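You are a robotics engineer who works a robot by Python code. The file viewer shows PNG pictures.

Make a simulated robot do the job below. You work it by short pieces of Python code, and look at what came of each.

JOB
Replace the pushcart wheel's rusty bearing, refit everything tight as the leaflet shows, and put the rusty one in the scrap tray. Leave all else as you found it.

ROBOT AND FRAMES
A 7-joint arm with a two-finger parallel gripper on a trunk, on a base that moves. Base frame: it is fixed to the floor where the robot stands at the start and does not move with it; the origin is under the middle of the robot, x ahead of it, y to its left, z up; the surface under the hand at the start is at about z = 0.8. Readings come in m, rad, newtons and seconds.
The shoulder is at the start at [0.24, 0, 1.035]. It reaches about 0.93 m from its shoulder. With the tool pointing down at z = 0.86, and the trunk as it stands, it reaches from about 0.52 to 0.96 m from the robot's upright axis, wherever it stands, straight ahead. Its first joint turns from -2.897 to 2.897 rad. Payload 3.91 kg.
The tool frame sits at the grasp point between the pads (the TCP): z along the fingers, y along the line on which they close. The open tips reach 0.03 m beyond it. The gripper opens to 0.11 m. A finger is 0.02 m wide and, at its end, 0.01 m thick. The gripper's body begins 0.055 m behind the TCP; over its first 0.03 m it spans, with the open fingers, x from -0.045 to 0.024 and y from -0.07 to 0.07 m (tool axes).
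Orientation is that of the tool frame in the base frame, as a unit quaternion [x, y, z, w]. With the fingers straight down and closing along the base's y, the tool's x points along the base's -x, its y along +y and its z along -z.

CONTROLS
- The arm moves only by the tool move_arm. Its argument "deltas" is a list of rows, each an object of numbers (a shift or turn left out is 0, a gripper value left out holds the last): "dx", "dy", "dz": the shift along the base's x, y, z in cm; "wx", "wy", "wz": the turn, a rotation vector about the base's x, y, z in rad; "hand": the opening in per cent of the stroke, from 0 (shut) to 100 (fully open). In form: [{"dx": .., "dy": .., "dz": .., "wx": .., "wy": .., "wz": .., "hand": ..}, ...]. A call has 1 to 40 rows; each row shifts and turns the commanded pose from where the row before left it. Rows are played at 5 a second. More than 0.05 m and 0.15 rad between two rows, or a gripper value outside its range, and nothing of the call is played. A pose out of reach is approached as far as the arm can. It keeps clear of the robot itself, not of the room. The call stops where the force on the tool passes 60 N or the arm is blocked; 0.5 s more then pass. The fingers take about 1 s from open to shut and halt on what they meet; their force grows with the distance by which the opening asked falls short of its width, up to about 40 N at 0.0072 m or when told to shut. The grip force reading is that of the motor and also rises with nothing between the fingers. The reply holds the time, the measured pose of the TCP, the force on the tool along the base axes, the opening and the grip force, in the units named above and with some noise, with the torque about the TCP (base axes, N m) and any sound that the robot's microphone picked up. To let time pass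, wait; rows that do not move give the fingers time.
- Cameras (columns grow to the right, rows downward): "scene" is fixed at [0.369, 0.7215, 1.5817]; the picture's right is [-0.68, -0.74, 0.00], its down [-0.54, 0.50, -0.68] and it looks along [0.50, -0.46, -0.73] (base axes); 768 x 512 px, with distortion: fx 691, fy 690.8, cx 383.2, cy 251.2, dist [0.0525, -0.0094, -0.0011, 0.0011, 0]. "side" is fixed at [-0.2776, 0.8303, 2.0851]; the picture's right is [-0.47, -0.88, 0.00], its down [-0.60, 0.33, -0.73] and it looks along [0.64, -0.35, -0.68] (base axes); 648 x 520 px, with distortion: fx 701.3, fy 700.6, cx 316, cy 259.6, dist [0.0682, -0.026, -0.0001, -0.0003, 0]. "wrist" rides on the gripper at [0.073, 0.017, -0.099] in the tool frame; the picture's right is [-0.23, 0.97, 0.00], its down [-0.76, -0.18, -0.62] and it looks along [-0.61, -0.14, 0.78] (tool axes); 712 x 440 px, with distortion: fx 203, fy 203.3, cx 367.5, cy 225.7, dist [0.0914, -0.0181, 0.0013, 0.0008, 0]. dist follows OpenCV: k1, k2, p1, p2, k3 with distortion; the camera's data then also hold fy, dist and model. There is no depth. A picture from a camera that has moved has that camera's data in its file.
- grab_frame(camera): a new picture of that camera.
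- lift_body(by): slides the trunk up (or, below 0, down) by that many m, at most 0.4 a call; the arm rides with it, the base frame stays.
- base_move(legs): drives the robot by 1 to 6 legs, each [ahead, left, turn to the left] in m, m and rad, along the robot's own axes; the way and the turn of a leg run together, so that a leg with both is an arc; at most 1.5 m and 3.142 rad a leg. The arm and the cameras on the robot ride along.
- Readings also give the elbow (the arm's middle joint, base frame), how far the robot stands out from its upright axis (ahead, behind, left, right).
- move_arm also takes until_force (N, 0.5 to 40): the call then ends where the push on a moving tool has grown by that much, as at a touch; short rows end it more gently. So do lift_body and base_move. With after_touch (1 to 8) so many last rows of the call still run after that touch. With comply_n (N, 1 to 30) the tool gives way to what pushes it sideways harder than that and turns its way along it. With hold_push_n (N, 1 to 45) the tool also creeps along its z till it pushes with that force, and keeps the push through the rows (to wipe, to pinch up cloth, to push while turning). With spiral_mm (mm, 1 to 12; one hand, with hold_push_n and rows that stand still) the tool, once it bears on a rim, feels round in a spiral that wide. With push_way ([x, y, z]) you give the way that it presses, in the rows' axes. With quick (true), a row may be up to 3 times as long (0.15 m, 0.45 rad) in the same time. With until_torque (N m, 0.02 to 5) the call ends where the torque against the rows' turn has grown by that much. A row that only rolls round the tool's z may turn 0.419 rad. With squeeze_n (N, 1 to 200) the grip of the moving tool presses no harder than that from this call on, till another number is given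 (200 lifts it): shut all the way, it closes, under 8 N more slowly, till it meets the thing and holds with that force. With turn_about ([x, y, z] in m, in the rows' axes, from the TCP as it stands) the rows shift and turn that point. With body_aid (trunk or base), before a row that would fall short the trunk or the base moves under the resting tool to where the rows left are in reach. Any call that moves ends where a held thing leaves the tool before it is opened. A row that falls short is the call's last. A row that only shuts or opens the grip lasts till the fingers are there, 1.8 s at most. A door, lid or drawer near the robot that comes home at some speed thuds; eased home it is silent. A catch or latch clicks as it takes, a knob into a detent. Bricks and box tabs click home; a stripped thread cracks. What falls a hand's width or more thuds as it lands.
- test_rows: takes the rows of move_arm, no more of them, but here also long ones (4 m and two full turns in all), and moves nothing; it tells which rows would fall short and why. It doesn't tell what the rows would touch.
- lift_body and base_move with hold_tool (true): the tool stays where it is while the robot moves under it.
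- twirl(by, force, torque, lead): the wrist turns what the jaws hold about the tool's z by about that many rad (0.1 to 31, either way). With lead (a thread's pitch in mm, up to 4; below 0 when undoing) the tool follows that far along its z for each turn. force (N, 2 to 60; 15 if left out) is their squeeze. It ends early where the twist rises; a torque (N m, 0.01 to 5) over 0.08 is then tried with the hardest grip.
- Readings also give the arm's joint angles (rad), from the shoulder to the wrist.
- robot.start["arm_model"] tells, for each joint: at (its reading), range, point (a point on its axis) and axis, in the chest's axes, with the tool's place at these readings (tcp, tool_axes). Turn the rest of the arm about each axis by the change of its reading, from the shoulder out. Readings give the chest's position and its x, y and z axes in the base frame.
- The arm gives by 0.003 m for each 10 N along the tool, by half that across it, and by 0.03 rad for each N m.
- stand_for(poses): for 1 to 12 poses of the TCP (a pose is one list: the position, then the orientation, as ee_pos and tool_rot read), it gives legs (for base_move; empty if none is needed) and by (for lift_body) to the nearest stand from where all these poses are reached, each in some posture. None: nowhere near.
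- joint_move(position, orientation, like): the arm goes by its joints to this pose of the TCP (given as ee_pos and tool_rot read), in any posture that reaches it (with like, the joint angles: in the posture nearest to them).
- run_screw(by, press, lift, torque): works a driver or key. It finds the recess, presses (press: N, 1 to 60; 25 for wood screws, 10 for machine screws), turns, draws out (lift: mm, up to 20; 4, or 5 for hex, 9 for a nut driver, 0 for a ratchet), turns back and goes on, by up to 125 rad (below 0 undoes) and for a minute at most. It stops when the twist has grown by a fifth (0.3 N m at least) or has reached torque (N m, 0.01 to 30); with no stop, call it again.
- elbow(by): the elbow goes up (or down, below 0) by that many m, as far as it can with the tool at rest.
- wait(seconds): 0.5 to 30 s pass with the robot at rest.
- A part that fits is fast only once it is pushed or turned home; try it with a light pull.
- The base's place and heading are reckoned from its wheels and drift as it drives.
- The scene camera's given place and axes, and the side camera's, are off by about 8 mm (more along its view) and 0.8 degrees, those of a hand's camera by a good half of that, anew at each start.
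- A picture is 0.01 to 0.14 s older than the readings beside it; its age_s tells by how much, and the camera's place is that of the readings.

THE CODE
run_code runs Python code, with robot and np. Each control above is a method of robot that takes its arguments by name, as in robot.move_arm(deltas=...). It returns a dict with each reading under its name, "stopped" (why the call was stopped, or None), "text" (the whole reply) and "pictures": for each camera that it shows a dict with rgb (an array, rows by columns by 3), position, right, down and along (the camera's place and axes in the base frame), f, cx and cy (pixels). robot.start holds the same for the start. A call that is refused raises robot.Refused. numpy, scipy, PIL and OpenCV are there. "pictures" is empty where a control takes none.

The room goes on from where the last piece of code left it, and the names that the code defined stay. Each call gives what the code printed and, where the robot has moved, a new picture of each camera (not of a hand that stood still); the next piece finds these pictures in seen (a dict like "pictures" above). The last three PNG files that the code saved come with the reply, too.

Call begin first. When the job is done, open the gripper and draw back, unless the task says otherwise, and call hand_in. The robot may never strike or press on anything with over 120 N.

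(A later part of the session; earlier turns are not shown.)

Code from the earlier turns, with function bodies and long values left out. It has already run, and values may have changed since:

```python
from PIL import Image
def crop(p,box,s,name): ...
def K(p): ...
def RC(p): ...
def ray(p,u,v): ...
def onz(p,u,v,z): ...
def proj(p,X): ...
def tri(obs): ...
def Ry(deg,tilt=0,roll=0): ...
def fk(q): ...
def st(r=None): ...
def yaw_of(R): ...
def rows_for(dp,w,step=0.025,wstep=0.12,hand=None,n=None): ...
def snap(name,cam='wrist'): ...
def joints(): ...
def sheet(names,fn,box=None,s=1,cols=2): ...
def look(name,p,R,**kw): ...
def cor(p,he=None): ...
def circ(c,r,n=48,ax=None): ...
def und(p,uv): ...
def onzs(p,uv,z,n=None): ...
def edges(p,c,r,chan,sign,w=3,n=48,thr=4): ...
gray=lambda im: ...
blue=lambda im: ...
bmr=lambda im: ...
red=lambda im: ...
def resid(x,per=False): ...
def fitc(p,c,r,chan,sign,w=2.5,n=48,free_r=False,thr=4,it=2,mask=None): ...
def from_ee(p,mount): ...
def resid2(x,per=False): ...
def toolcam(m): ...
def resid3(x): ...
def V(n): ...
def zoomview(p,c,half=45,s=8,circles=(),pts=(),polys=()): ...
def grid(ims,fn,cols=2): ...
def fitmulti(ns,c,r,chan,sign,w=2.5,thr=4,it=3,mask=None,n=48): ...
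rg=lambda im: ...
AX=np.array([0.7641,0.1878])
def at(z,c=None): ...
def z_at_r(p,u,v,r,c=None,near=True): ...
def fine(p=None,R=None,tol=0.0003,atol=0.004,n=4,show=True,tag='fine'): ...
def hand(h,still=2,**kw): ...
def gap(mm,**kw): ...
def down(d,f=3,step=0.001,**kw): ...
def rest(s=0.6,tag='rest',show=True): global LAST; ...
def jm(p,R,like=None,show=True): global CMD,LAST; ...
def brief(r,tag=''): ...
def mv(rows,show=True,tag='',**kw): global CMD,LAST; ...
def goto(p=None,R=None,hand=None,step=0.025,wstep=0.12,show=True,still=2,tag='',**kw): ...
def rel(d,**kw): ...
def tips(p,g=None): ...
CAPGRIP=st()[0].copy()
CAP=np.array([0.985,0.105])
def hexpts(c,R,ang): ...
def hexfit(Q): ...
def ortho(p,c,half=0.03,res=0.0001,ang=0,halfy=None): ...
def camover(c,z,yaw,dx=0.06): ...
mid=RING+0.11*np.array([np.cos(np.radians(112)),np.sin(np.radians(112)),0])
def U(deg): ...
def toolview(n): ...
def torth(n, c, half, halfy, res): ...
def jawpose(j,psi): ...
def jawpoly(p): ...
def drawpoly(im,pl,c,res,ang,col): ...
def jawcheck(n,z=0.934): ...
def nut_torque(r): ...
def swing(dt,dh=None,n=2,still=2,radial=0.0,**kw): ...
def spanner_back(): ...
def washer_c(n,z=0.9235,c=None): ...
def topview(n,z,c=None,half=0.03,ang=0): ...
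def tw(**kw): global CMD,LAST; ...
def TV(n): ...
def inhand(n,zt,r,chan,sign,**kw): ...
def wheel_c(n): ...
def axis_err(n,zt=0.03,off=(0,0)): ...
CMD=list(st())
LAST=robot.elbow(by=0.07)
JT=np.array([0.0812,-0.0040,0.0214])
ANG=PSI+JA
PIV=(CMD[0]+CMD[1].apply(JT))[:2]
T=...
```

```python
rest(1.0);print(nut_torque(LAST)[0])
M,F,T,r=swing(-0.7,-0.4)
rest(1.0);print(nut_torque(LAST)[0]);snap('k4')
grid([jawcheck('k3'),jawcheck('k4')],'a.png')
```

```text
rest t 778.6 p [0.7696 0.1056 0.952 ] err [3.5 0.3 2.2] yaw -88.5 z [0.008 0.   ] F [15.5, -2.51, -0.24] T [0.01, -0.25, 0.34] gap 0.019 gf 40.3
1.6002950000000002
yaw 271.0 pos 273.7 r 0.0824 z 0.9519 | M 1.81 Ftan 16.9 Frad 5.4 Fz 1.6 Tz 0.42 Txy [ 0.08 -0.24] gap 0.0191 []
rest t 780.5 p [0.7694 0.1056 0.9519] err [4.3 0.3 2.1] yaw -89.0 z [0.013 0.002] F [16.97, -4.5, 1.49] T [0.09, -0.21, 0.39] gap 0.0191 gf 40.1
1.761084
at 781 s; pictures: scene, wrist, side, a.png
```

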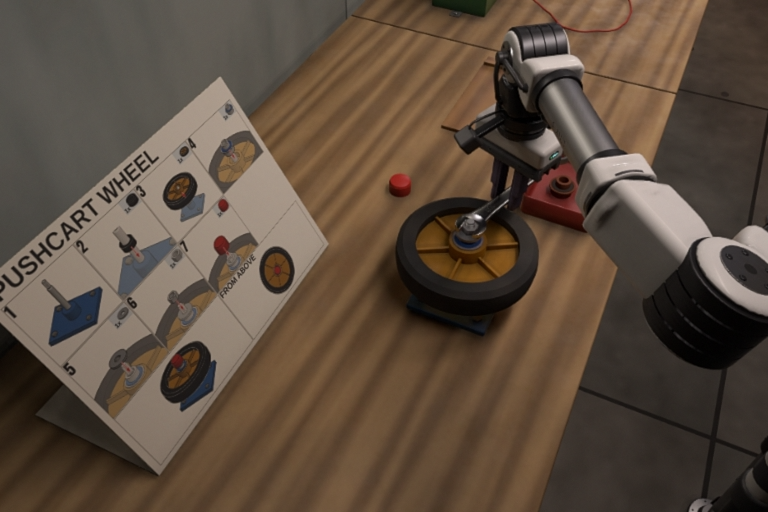

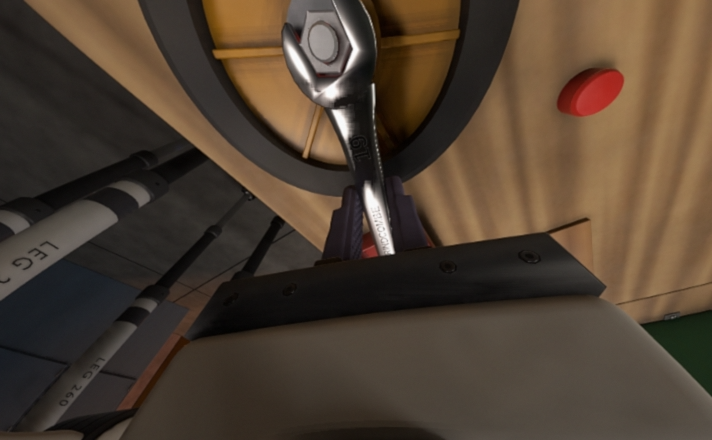

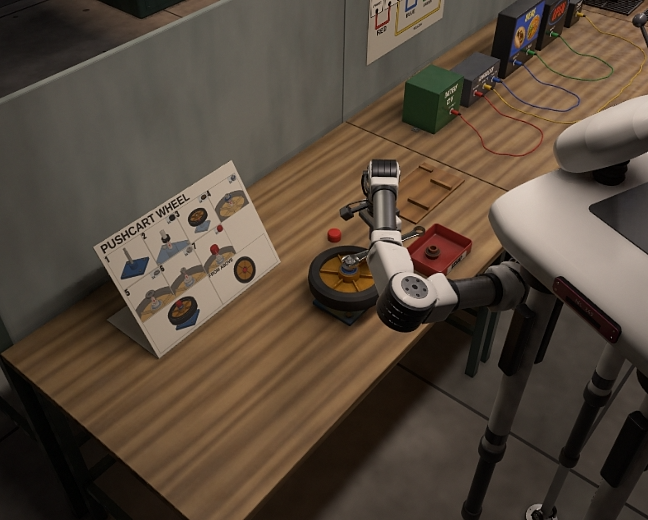

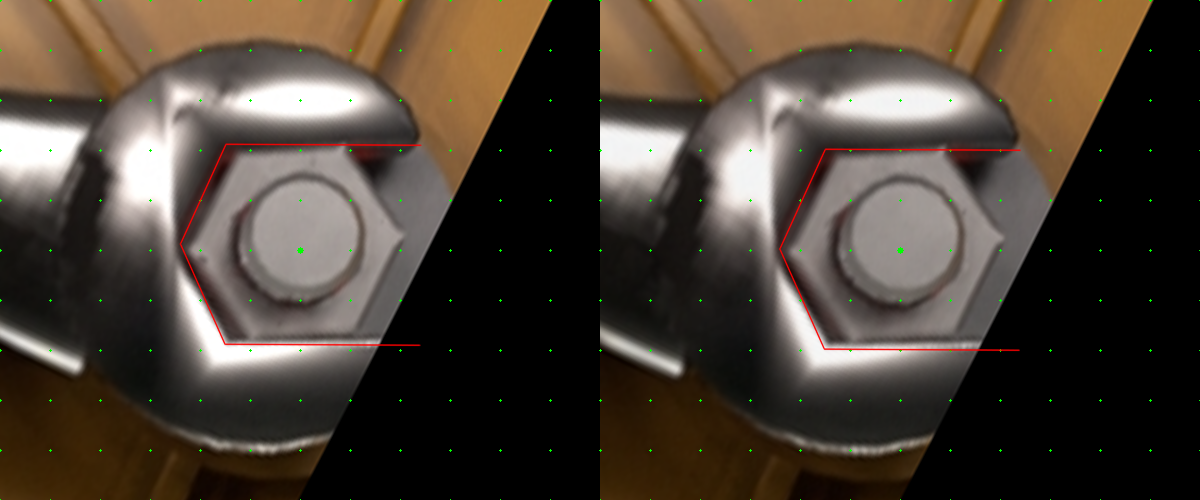

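```python
for i in range(10):
    M,F,T,r=swing(1.1,0.6 if T[2]<0.15 else 0.9)
    if M<0.15: break
snap('k5')
grid([jawcheck('k5')],'a.png',1)
```

```text
yaw 271.3 pos 273.9 r 0.0824 z 0.9518 | M 1.49 Ftan 16.2 Frad 3.4 Fz 1.5 Tz 0.16 Txy [ 0.05 -0.22] gap 0.0191 []
yaw 271.9 pos 274.4 r 0.0810 z 0.9497 | M 0.97 Ftan 10.9 Frad 2.8 Fz 1.6 Tz 0.08 Txy [ 0.04 -0.2 ] gap 0.0190 []
yaw 272.4 pos 275.9 r 0.0813 z 0.9515 | M 0.63 Ftan 8.2 Frad 1.6 Fz 0.9 Tz -0.04 Txy [ 0.03 -0.23] gap 0.0190 []
yaw 272.8 pos 276.0 r 0.0813 z 0.9517 | M 0.29 Ftan 4.5 Frad 0.7 Fz -0.0 Tz -0.07 Txy [ 0.11 -0.13] gap 0.0190 []
yaw 273.3 pos 275.8 r 0.0826 z 0.9510 | M 0.03 Ftan 2.6 Frad 1.2 Fz -0.7 Tz -0.18 Txy [ 0.09 -0.06] gap 0.0190 []
at 785 s; pictures: scene, wrist, side, a.png
```

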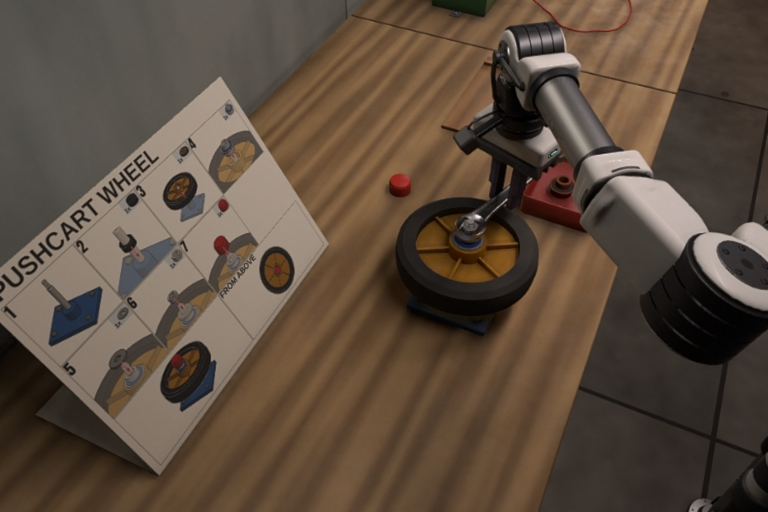

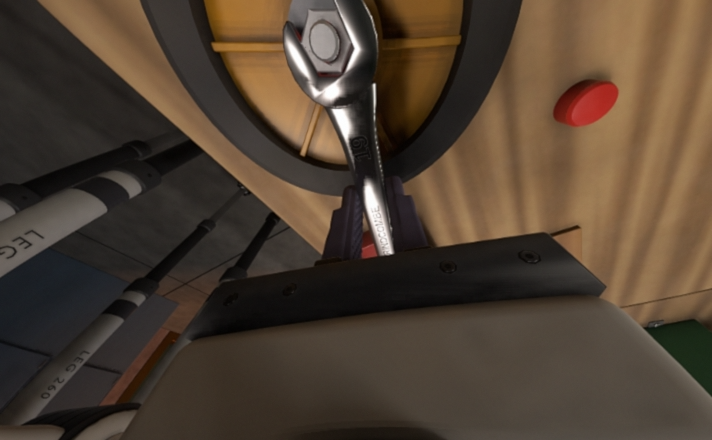

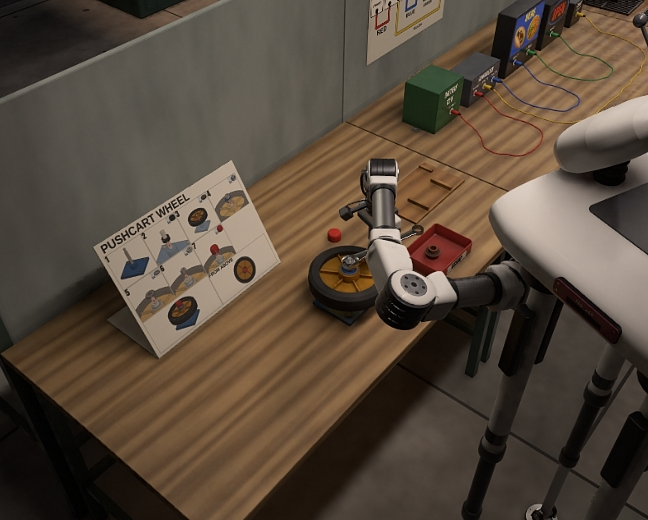

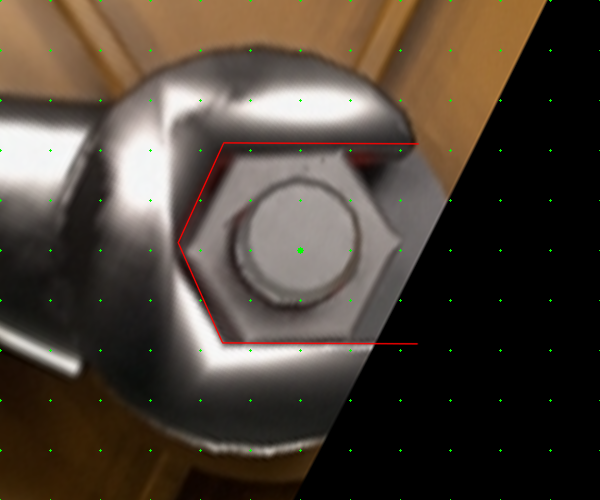

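```python
swing(1.0,0.6)
r=rel(-0.028*U(109.8),step=0.002,until_force=8)
if not r['stopped']:
    rel([0,0,0.06],step=0.015);snap('s16');snap('k6s','scene')
    spanner_back();snap('s17')
```

```text
yaw 274.3 pos 276.8 r 0.0825 z 0.9497 | M -0.06 Ftan 0.7 Frad 2.4 Fz -1.1 Tz -0.11 Txy [ 0.01 -0.04] gap 0.0190 []
 t 789.5 p [0.7833 0.0811 0.9508] err [-0.5  1.6  1. ] yaw -85.5 z [ 0.001 -0.001] F [0.09, 0.02, -2.08] T [0.0, 0.05, -0.02] gap 0.019 gf 39.7
 t 791.1 p [0.7839 0.08   1.0094] err [ 0.1  0.5 -0.4] yaw -85.5 z [ 0.001 -0.001] F [-0.11, 0.2, -1.36] T [0.02, -0.01, 0.02] gap 0.019 gf 40.1
 t 795.5 p [ 1.0012 -0.2107  1.0009] err [-1.8 -0.4  0.9] yaw -68.2 z [ 0.001 -0.006] F [0.11, -0.42, -2.02] T [-0.01, -0.01, 0.0] gap 0.019 gf 40.0
 t 797.2 p [ 1.0006 -0.2107  0.8806] err [-2.4 -0.4  0.6] yaw -68.2 z [ 0.001 -0.006] F [-0.07, 0.22, -1.99] T [0.02, 0.03, 0.01] gap 0.019 gf 40.2
jm t 797.9 p [ 1.0026 -0.2104  0.8605] err [-0.4 -0.1  0.5] yaw -68.2 z [ 0.001 -0.006] F [0.1, 1.3, -1.3] T [0.02, 0.02, 0.0] gap 0.019 gf 39.7
 t 798.6 p [ 1.0045 -0.2098  0.8593] err [ 1.1  0.4 -0.7] yaw -68.2 z [ 0.001 -0.006] F [-0.18, -0.38, -2.18] T [-0.01, 0.03, 0.01] gap 0.019 gf 40.1
 t 802.9 p [ 1.0036 -0.2096  0.8443] err [0.2 0.6 0. ] yaw -68.2 z [ 0.001 -0.006] F [-0.3, 0.8, -1.5] T [0.0, -0.01, 0.0] gap 0.019 gf 39.8
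   >> stopped in row 19: the force on the tool changed by as much as was asked; the commanded pose now lies on the row's line, as far along as the tool got
rest t 803.5 p [ 1.0036 -0.2096  0.8443] err [0.2 0.6 0. ] yaw -68.2 z [ 0.001 -0.006] F [-0.31, -0.23, -1.43] T [-0.01, 0.02, 0.03] gap 0.019 gf 39.6
at 804 s; pictures: scene, wrist, side
```

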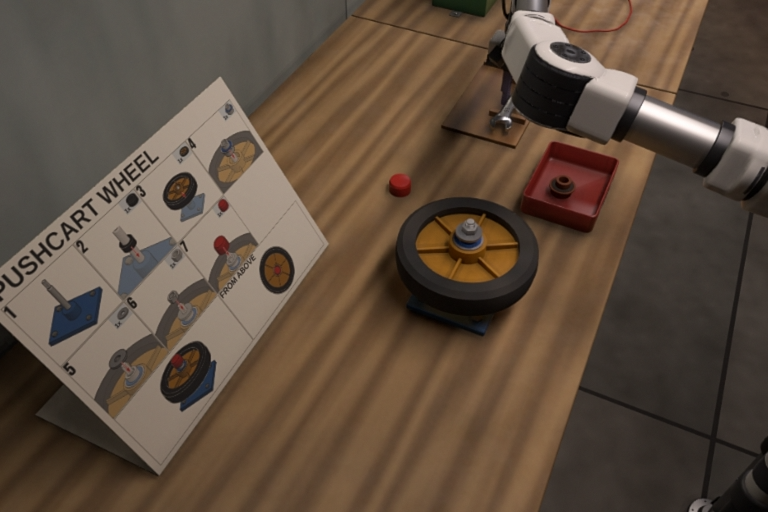

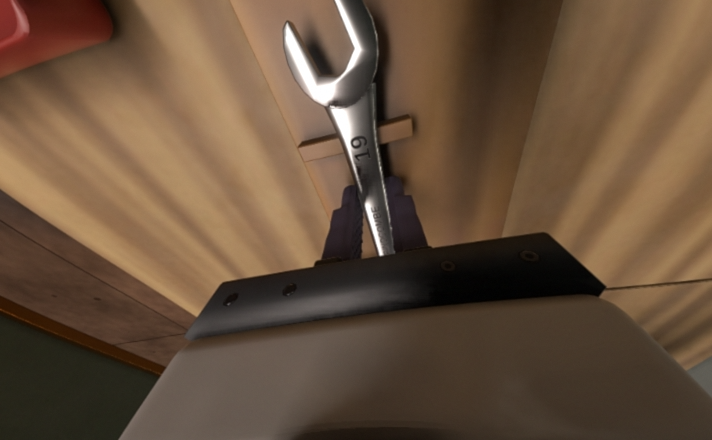

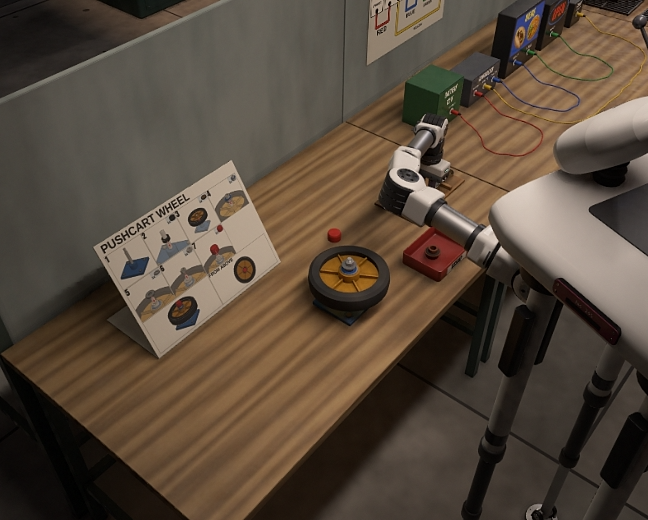

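```python
rel([0,0,-0.0015],step=0.0005,still=3)
gap(40);rel([0,0,0.03],step=0.01);snap('s18')
goto([1.0,-0.2,1.0],Ry(230));goto([0.98,0.0,1.0],Ry(150));goto(at(1.0,CAP),Ry(112),hand=50);goto(at(0.89,CAP));jm(at(0.868,CAP),Ry(112));rest();snap('cp0');joints()
def cap_c(n,z,c):
    p=V(n);d=p['position'][:2]-c;d/=np.linalg.norm(d)
    return fitc(p,at(z,c),0.0176,rg,-1,mask=lambda Q:Q@d<0.003)
for z in (0.8205,0.822): c=cap_c('cp0',z,CAP);print(c,(c[0]-st()[0])*1000)
print('cap on axle',[cap_c(n,0.9457,AX)[0] for n in ('c0','c1')])
Image.fromarray(np.vstack([ortho(V(n),[mid[0],mid[1],0.823],0.14,0.0002,ang=112,halfy=0.04) for n in ('s6','s18')])).save('b.png')
grid([zoomview(V('cp0'),at(.82,CAP),half=45,s=7,circles=[(c[0],0.0176),(at(0.8005,c[0][:2]),0.0187)])],'a.png',1)
```

```text
t 804.8 p [ 1.0038 -0.2097  0.8438] err [0.4 0.5 1. ] yaw -67.8 z [0.001 0.004] F [1.66, 0.05, 1.93] T [0.15, 0.08, -0.02] gap 0.019 gf 39.6
 t 806.4 p [ 1.0042 -0.2084  0.8428] err [ 0.8  1.8 -0. ] yaw -67.8 z [0.    0.007] F [-0.03, -0.01, 0.19] T [0.01, -0.02, 0.04] gap 0.0401 gf 0.0
 t 807.7 p [ 1.0028 -0.2097  0.8719] err [-0.6  0.5 -0.9] yaw -68.0 z [ 0.001 -0.003] F [-0.01, 0.12, 0.06] T [-0.02, 0.01, -0.02] gap 0.0401 gf 0.1
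 t 810.2 p [ 1.0002 -0.2007  0.999 ] err [ 0.2 -0.7 -1. ] yaw -130.2 z [-0.002 -0.005] F [0.03, 0.21, -0.12] T [0.02, -0.03, -0.02] gap 0.0401 gf 0.1
 t 813.3 p [0.9807 0.0014 0.9985] err [ 0.7  1.4 -1.5] yaw 149.7 z [0.006 0.   ] F [0.09, 0.28, -0.29] T [-0.02, 0.01, -0.01] gap 0.0401 gf 0.1
 t 815.0 p [0.9857 0.1047 0.9983] err [ 0.7 -0.3 -1.7] yaw 112.0 z [0.001 0.002] F [0.5, 0.05, -0.34] T [-0.01, 0.02, -0.01] gap 0.0549 gf 0.0
 t 816.5 p [0.9845 0.1052 0.8877] err [-0.5  0.2 -2.3] yaw 112.0 z [0.001 0.002] F [0.1, 0.43, -0.22] T [0.0, 0.01, -0.01] gap 0.0549 gf 0.0
jm t 817.3 p [0.985  0.1046 0.8666] err [ 0.  -0.4 -1.4] yaw 112.0 z [0.001 0.002] F [-1.6, -0.2, -0.8] T [0.03, -0.03, 0.02] gap 0.0549 gf 0.1
rest t 817.9 p [0.9853 0.1051 0.8662] err [ 0.3  0.1 -1.8] yaw 112.0 z [0.001 0.002] F [-0.06, -0.16, -0.51] T [-0.02, 0.0, -0.01] gap 0.0549 gf 0.1
[-1.068, 1.656, 1.566, 1.457, 1.487, 1.585, 0.796] [0.6364, 0.2096, 1.0655] [0.3346, -0.0868, 1.0336] [0.1939, -0.0907, -0.001]
(array([0.9849, 0.1027, 0.8205]), 0.0176, 26, 0.2) [ -0.3689  -2.3571 -45.7   ]
(array([0.9851, 0.1018, 0.822 ]), 0.0176, 26, 0.28) [ -0.1511  -3.2586 -44.2   ]
cap on axle [array([0.7643, 0.1889, 0.9457]), array([0.7634, 0.1888, 0.9457])]
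at 818 s; pictures: scene, wrist, side, b.png, a.png
```

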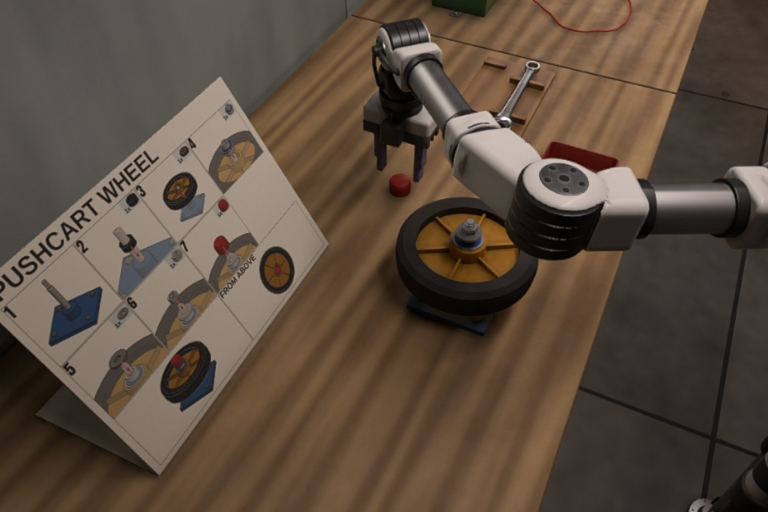

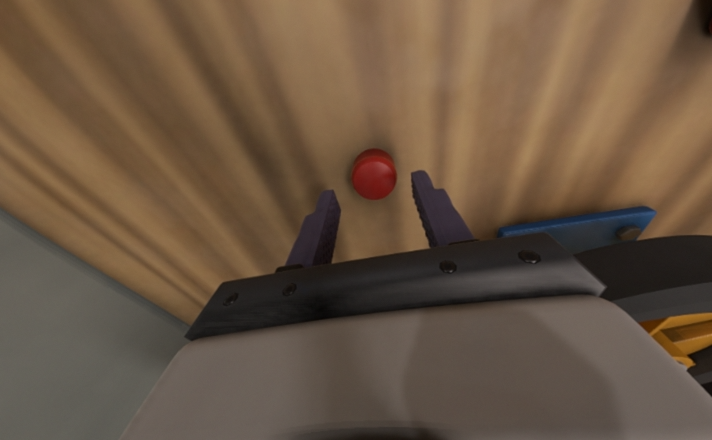

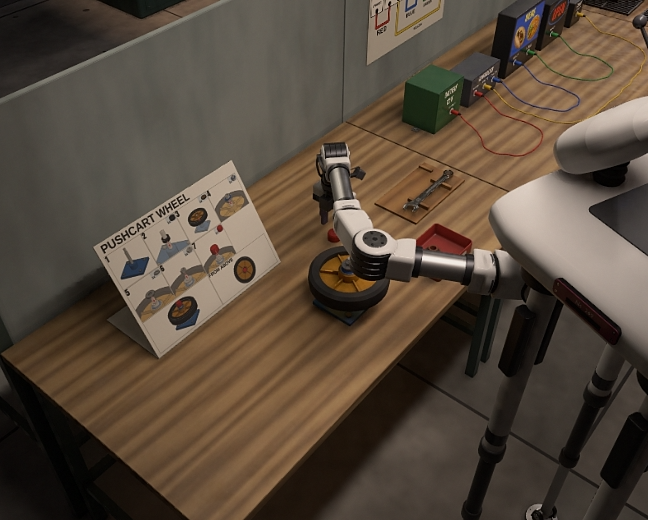

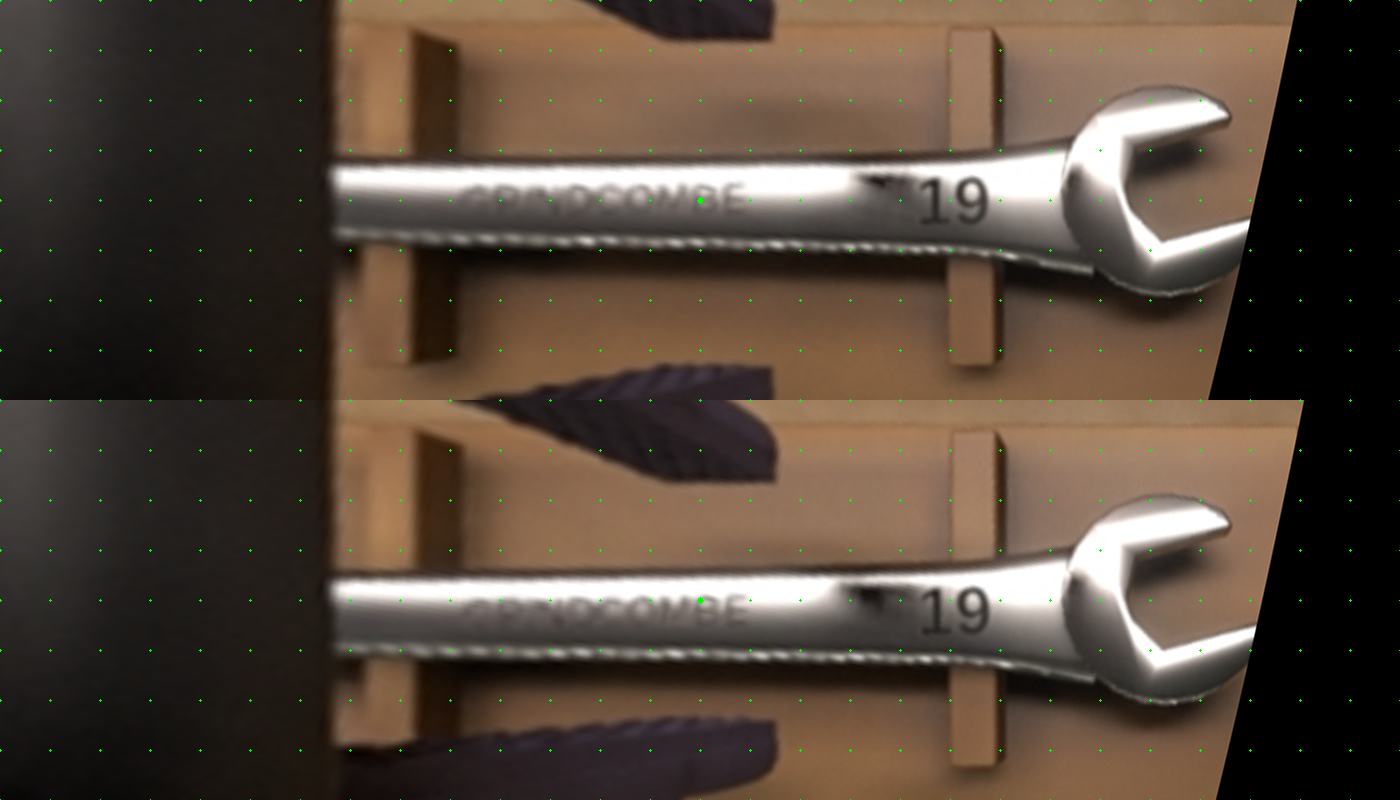

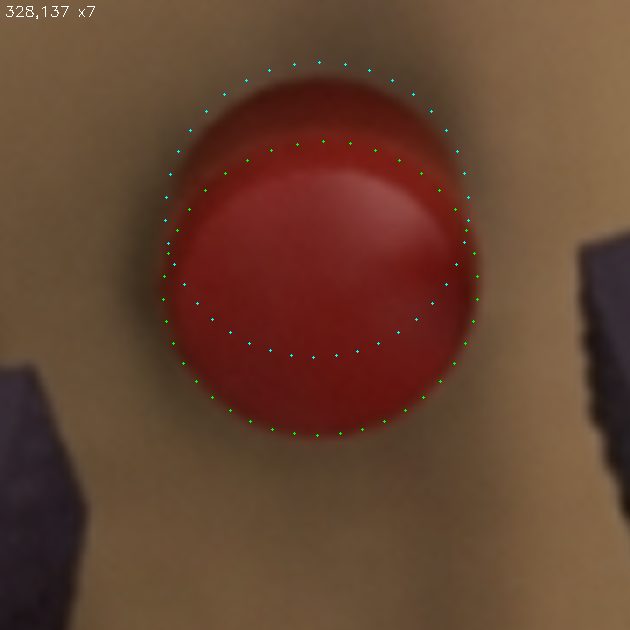

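```python
goto([CMD[0][0]-0.0002,CMD[0][1]-0.001,0.834],step=0.005,until_force=4);snap('cp1')
hand(0,still=3,squeeze_n=35);CG=st()[0][2];snap('cp2')
rel([0,0,0.03],step=0.005);snap('cp3')
goto(at(1.015,CAP));goto(at(1.015));jm(at(0.987),Ry(112));rest();snap('cp4');print(axis_err('cp4',0.035)*1000);joints()
for n,zt in (('capgrip',CAPGRIP[2]-0.9457),('capdown',CAPGRIP[2]-0.9457),('cp2',CG-0.8193),('cp4',CG-0.8193)):
    print(n,inhand(n,zt,0.0176,rg,-1,mask=lambda Q:Q[:,0]<-0.008))
grid([zoomview(TV(n),[0,0,-0.02],half=40,s=8) for n in ('capgrip','cp4')]+[zoomview(snap('s','scene'),at(.94),half=40,s=8)],'a.png',3)
```

```text
t 819.8 p [0.9859 0.1041 0.8337] err [ 1.1  0.1 -0.3] yaw 112.0 z [0.001 0.002] F [-0.05, 0.12, 0.03] T [0.0, 0.0, -0.03] gap 0.0549 gf 0.1
 t 821.8 p [0.9848 0.1044 0.8333] err [-0.   0.4 -0.7] yaw 112.0 z [ 0.002 -0.001] F [0.01, 0.04, 0.03] T [0.01, 0.03, 0.02] gap 0.0367 gf 31.5
 t 823.7 p [0.9843 0.1044 0.8643] err [-0.5  0.4  0.3] yaw 112.0 z [0.001 0.002] F [-0.05, 0.25, 0.12] T [-0.01, 0.04, -0.01] gap 0.0367 gf 31.6
 t 825.6 p [0.9849 0.1067 1.0157] err [-0.1  1.7  0.7] yaw 112.0 z [ 0.002 -0.001] F [0.19, -0.01, 0.36] T [0.01, 0.04, 0.03] gap 0.0367 gf 31.4
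 t 828.1 p [0.7641 0.1865 1.0138] err [ 0.  -1.3 -1.2] yaw 112.0 z [ 0.002 -0.001] F [-0.66, -0.09, -0.12] T [-0.05, 0.05, -0.02] gap 0.0367 gf 31.7
jm t 828.8 p [0.7639 0.188  0.9881] err [-0.2  0.2  1.1] yaw 112.0 z [ 0.002 -0.001] F [0.6, 0.9, 0.8] T [-0.03, 0.0, -0.01] gap 0.0367 gf 31.5
rest t 829.4 p [0.764  0.1882 0.9883] err [-0.1  0.4  1.3] yaw 112.0 z [ 0.002 -0.001] F [0.28, -0.14, 0.02] T [0.01, -0.01, 0.02] gap 0.0367 gf 31.2
[-0.7248 -0.4377]
[-1.721, 1.803, 1.297, 1.967, 1.248, 1.723, 0.883] [0.4151, 0.2642, 1.1244] [0.3346, -0.0868, 1.0339] [0.1939, -0.0907, -0.001]
capgrip (array([ 0.6287, -0.304 , 12.1   ]), 17.6, 17, 0.19)
capdown (array([ 0.4494, -0.2706, 12.1   ]), 17.6, 17, 0.15)
cp2 (array([-0.0932,  0.0194, 14.    ]), 17.6, 17, 0.1)
cp4 (array([-0.3777, -0.1831, 14.    ]), 17.6, 17, 0.11)
at 829 s; pictures: scene, wrist, side, a.png
```

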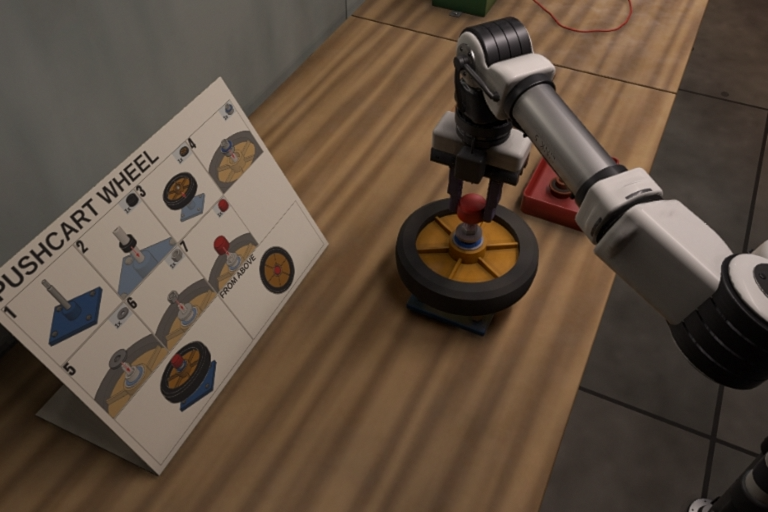

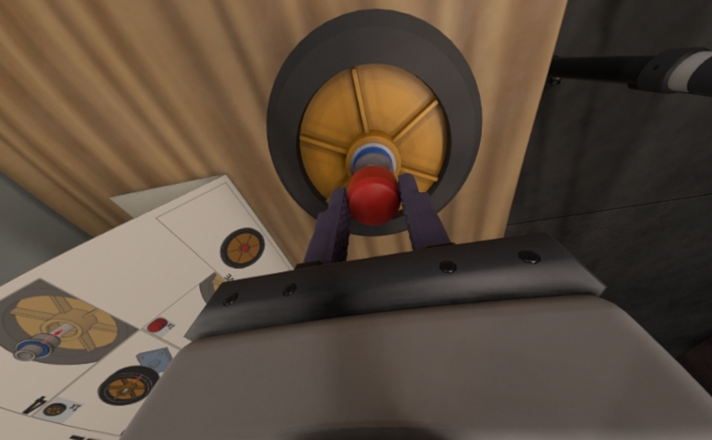

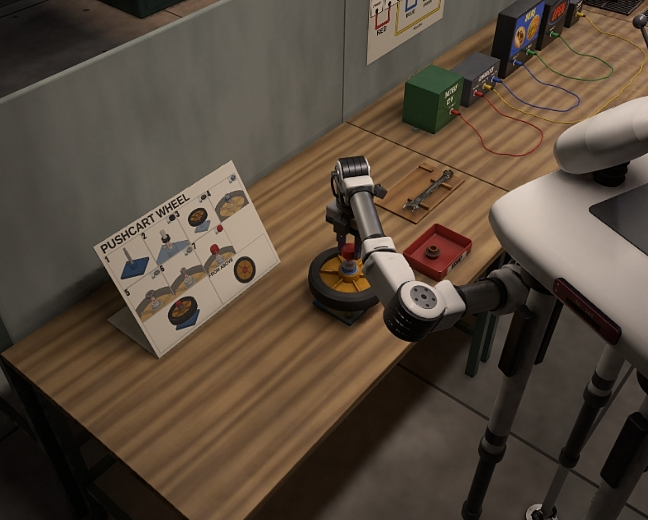

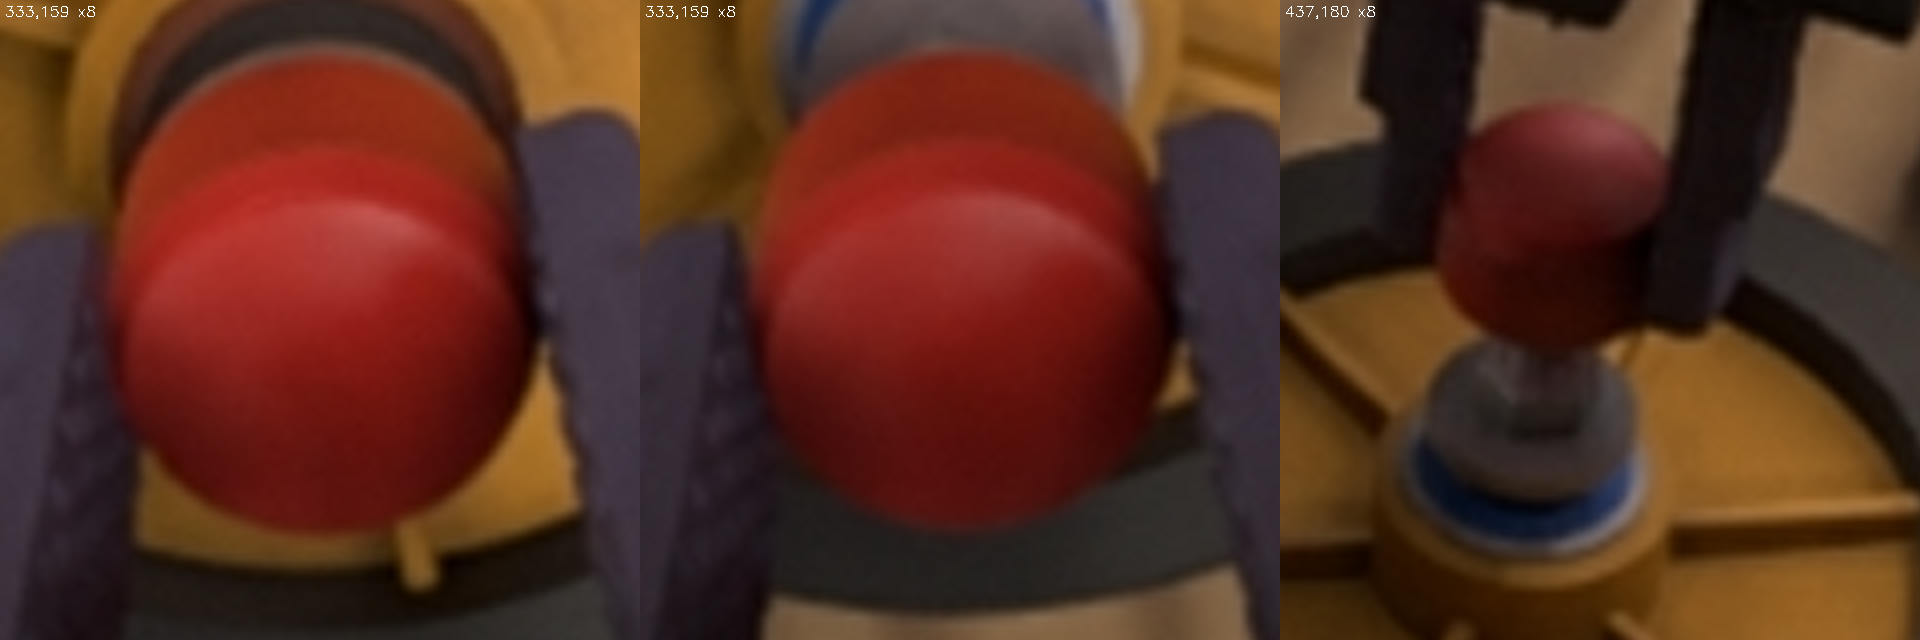

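```python
rel([-0.0003,0.0002,0],still=1)
r=down(0.033,f=5,step=0.001);rest();snap('cp5');print(axis_err('cp5',0.035)*1000)
grid([zoomview(TV(n),[0,0,-0.02],half=40,s=8) for n in ('capgrip','cp5')]+[zoomview(snap('s','scene'),at(.94),half=40,s=8)],'a.png',3)
```

```text
t 829.9 p [0.764  0.1882 0.9883] err [0.2 0.2 1.3] yaw 112.0 z [ 0.002 -0.001] F [0.5, 0.1, -0.6] T [0.02, -0.01, -0.01] gap 0.0367 gf 32.0
 t 836.9 p [0.7645 0.1887 0.9587] err [0.7 0.7 0. ] yaw 112.0 z [ 0.002 -0.001] F [0.6, -0.3, 0.5] T [-0.02, -0.01, -0.01] gap 0.0367 gf 31.7
   >> stopped in row 32: the force on the tool changed by as much as was asked; the commanded pose now lies on the row's line, as far along as the tool got
rest t 837.5 p [0.7645 0.1887 0.9587] err [0.7 0.7 0. ] yaw 112.0 z [ 0.002 -0.001] F [-0.03, -0.17, 0.47] T [0.03, -0.01, 0.02] gap 0.0367 gf 31.8
[-0.3626 -0.9264]
at 838 s; pictures: scene, wrist, side, a.png
```

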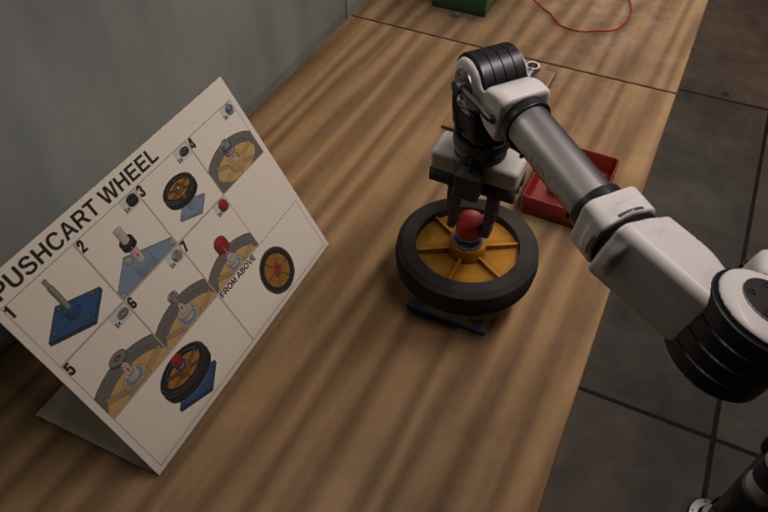

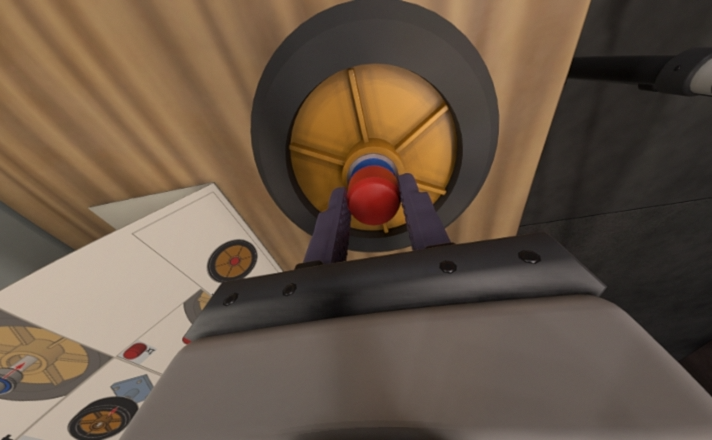

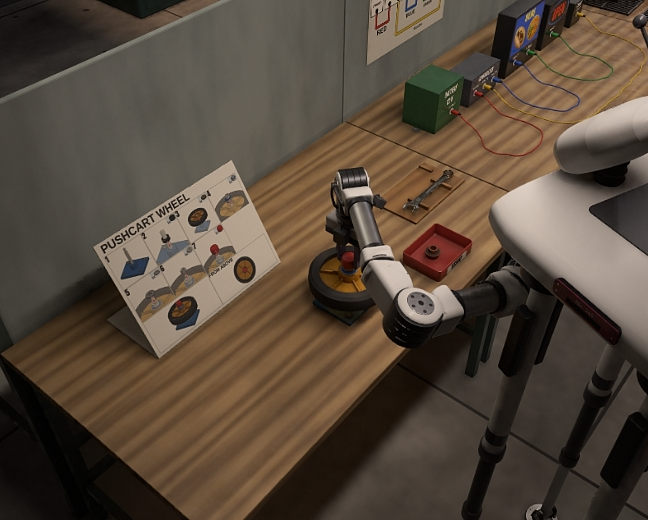

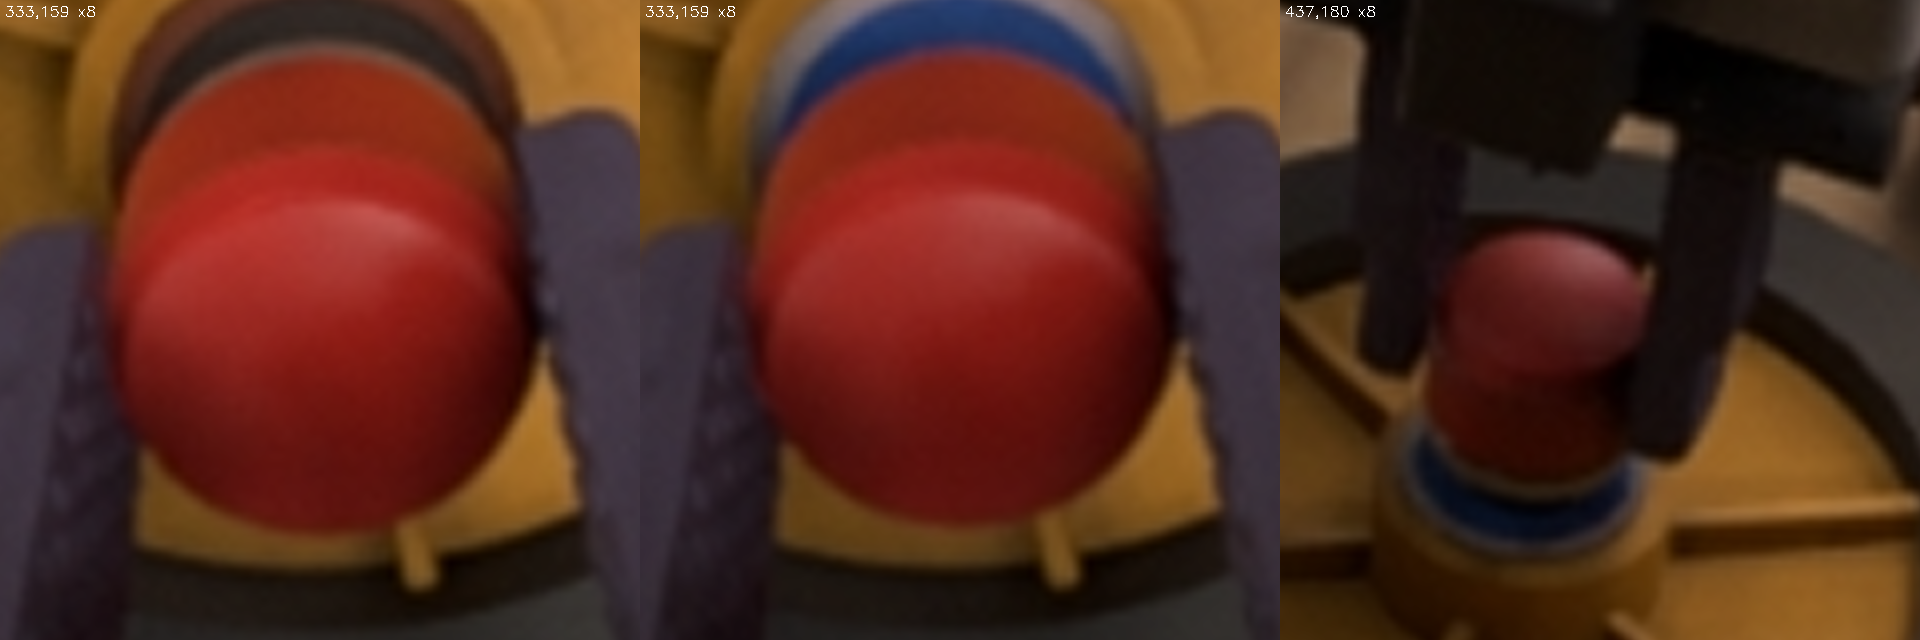

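```python
r=mv([{} for _ in range(10)],hold_push_n=18);snap('cp6')
grid([zoomview(TV(n),[0,0,-0.02],half=40,s=8) for n in ('cp5','cp6')]+[zoomview(snap('s','scene'),at(.94),half=40,s=8)],'a.png',3)
```

```text
t 839.8 p [0.7644 0.1887 0.9586] err [0. 0. 0.] yaw 112.0 z [0.003 0.001] F [0.2, 0.39, 16.48] T [-0.04, 0.06, 0.0] gap 0.0367 gf 31.1
   >> heard: snap
at 840 s; pictures: scene, wrist, side, a.png
```

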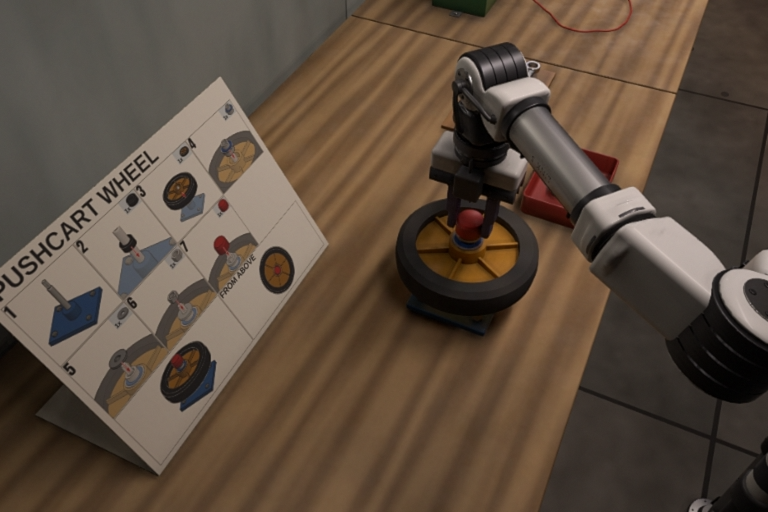

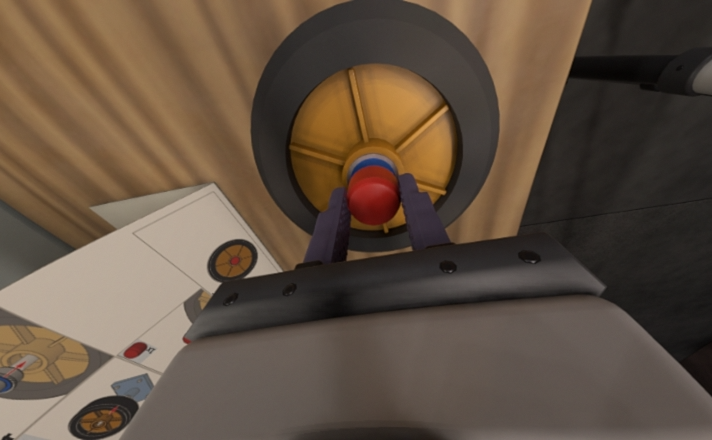

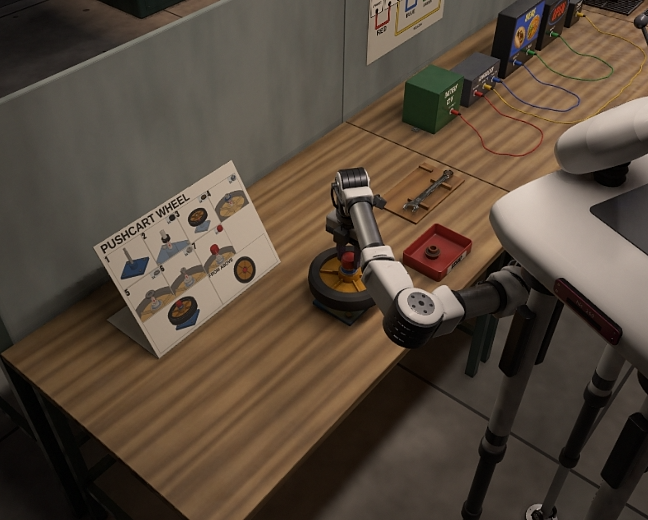

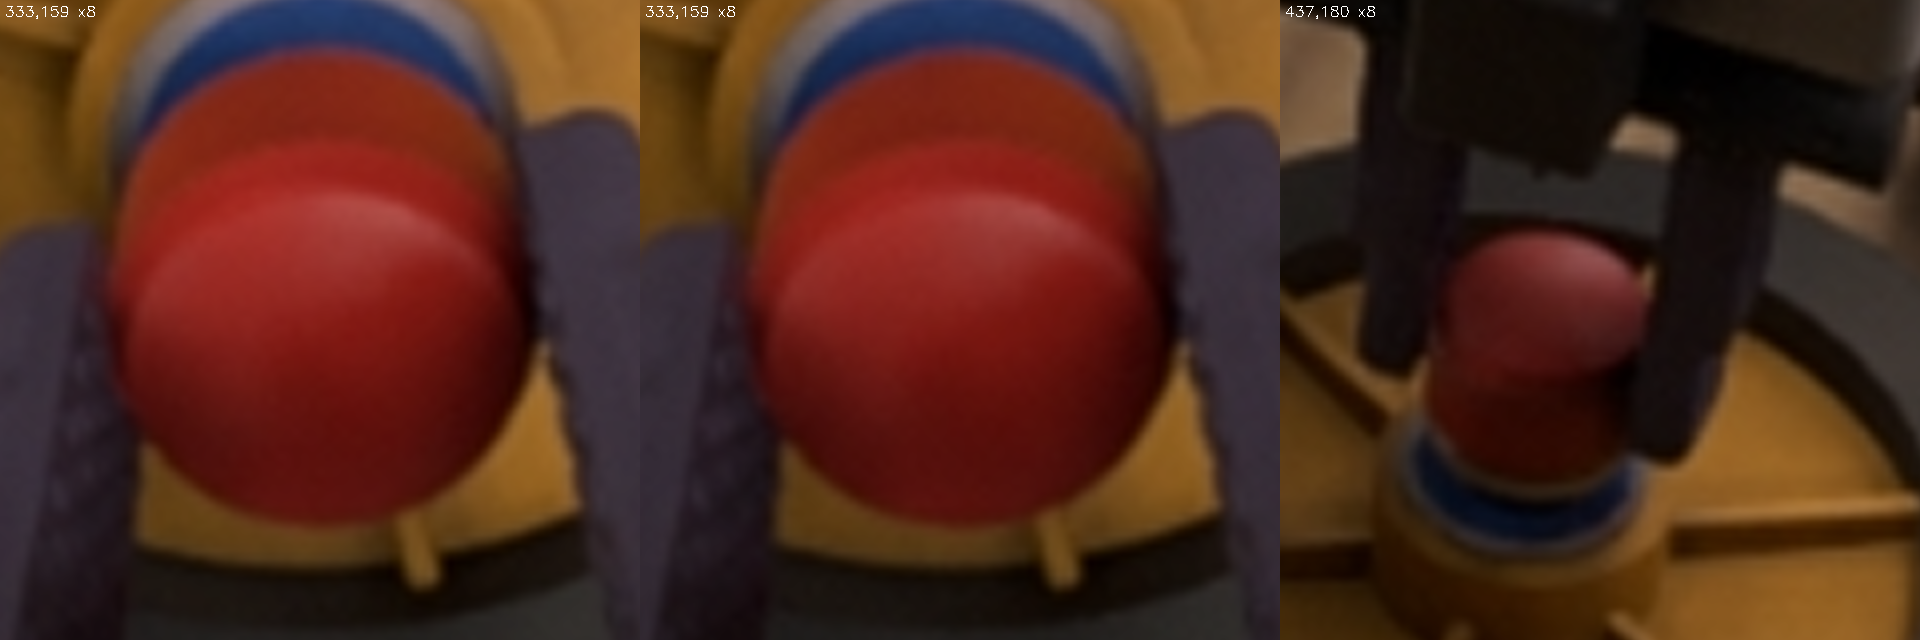

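```python
for i in range(14):
    r=rel([0,0,0.0012 if LAST['mean force'][2]>7 else 0.0005],still=3)
    if r['mean force'][2]<-1.2 or 'heard' in r['text'] or r['ee_pos'][2]>0.962: break
```

```text
t 840.6 p [0.7643 0.1887 0.9587] err [-0.1  0.  -1.1] yaw 112.0 z [0.006 0.001] F [0.41, 0.37, 15.62] T [-0.07, 0.08, 0.04] gap 0.0367 gf 31.2
 t 841.5 p [0.7643 0.1887 0.9587] err [-0.1  0.  -2.3] yaw 112.0 z [ 0.004 -0.001] F [-0.05, 0.0, 13.56] T [-0.02, 0.07, 0.01] gap 0.0367 gf 31.5
 t 842.4 p [0.7643 0.1887 0.9587] err [-0.1  0.  -3.5] yaw 112.0 z [ 0.004 -0.001] F [-0.06, 0.03, 10.98] T [-0.04, 0.03, 0.04] gap 0.0367 gf 31.4
 t 843.3 p [0.7643 0.1887 0.9587] err [-0.1  0.  -4.7] yaw 112.0 z [ 0.004 -0.001] F [0.06, 0.11, 7.06] T [-0.02, 0.01, 0.01] gap 0.0367 gf 31.6
 t 844.2 p [0.7642 0.1888 0.9589] err [-0.2  0.1 -5.7] yaw 112.0 z [ 0.004 -0.001] F [-0.8, -0.01, 5.11] T [0.03, -0.02, 0.0] gap 0.0367 gf 31.6
 t 845.1 p [0.7642 0.1888 0.9589] err [-0.2  0.1 -6.2] yaw 112.0 z [ 0.004 -0.001] F [-0.25, 0.24, 4.81] T [-0.03, -0.01, 0.03] gap 0.0367 gf 31.6
 t 846.0 p [0.7642 0.1888 0.9589] err [-0.2  0.1 -6.7] yaw 112.0 z [ 0.002 -0.001] F [-2.59, -1.9, 1.7] T [-0.01, -0.05, 0.02] gap 0.0367 gf 31.6
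 t 846.9 p [0.7642 0.1888 0.9589] err [-0.2  0.1 -7.2] yaw 112.0 z [0.001 0.002] F [-1.26, -1.48, 0.71] T [0.02, -0.02, -0.01] gap 0.0367 gf 31.4
 t 847.8 p [0.7642 0.1888 0.9589] err [-0.2  0.1 -7.7] yaw 112.0 z [ 0.002 -0.001] F [-0.45, -0.34, -0.21] T [-0.02, -0.02, 0.0] gap 0.0367 gf 31.5
 t 848.7 p [0.7642 0.1888 0.9589] err [-0.2  0.1 -8.2] yaw 112.0 z [ 0.002 -0.001] F [-0.13, 0.11, -0.24] T [-0.01, -0.01, 0.05] gap 0.0367 gf 31.3
 t 849.6 p [0.7642 0.1888 0.9589] err [-0.2  0.1 -8.7] yaw 112.0 z [ 0.002 -0.001] F [0.37, -0.34, -0.19] T [0.05, -0.03, 0.05] gap 0.0367 gf 31.7
 t 850.5 p [0.7642 0.1888 0.9589] err [-0.2  0.1 -9.2] yaw 112.0 z [ 0.002 -0.001] F [-0.54, 0.11, -3.03] T [0.01, -0.03, 0.01] gap 0.0367 gf 31.5
at 851 s; pictures: scene, wrist, side
```

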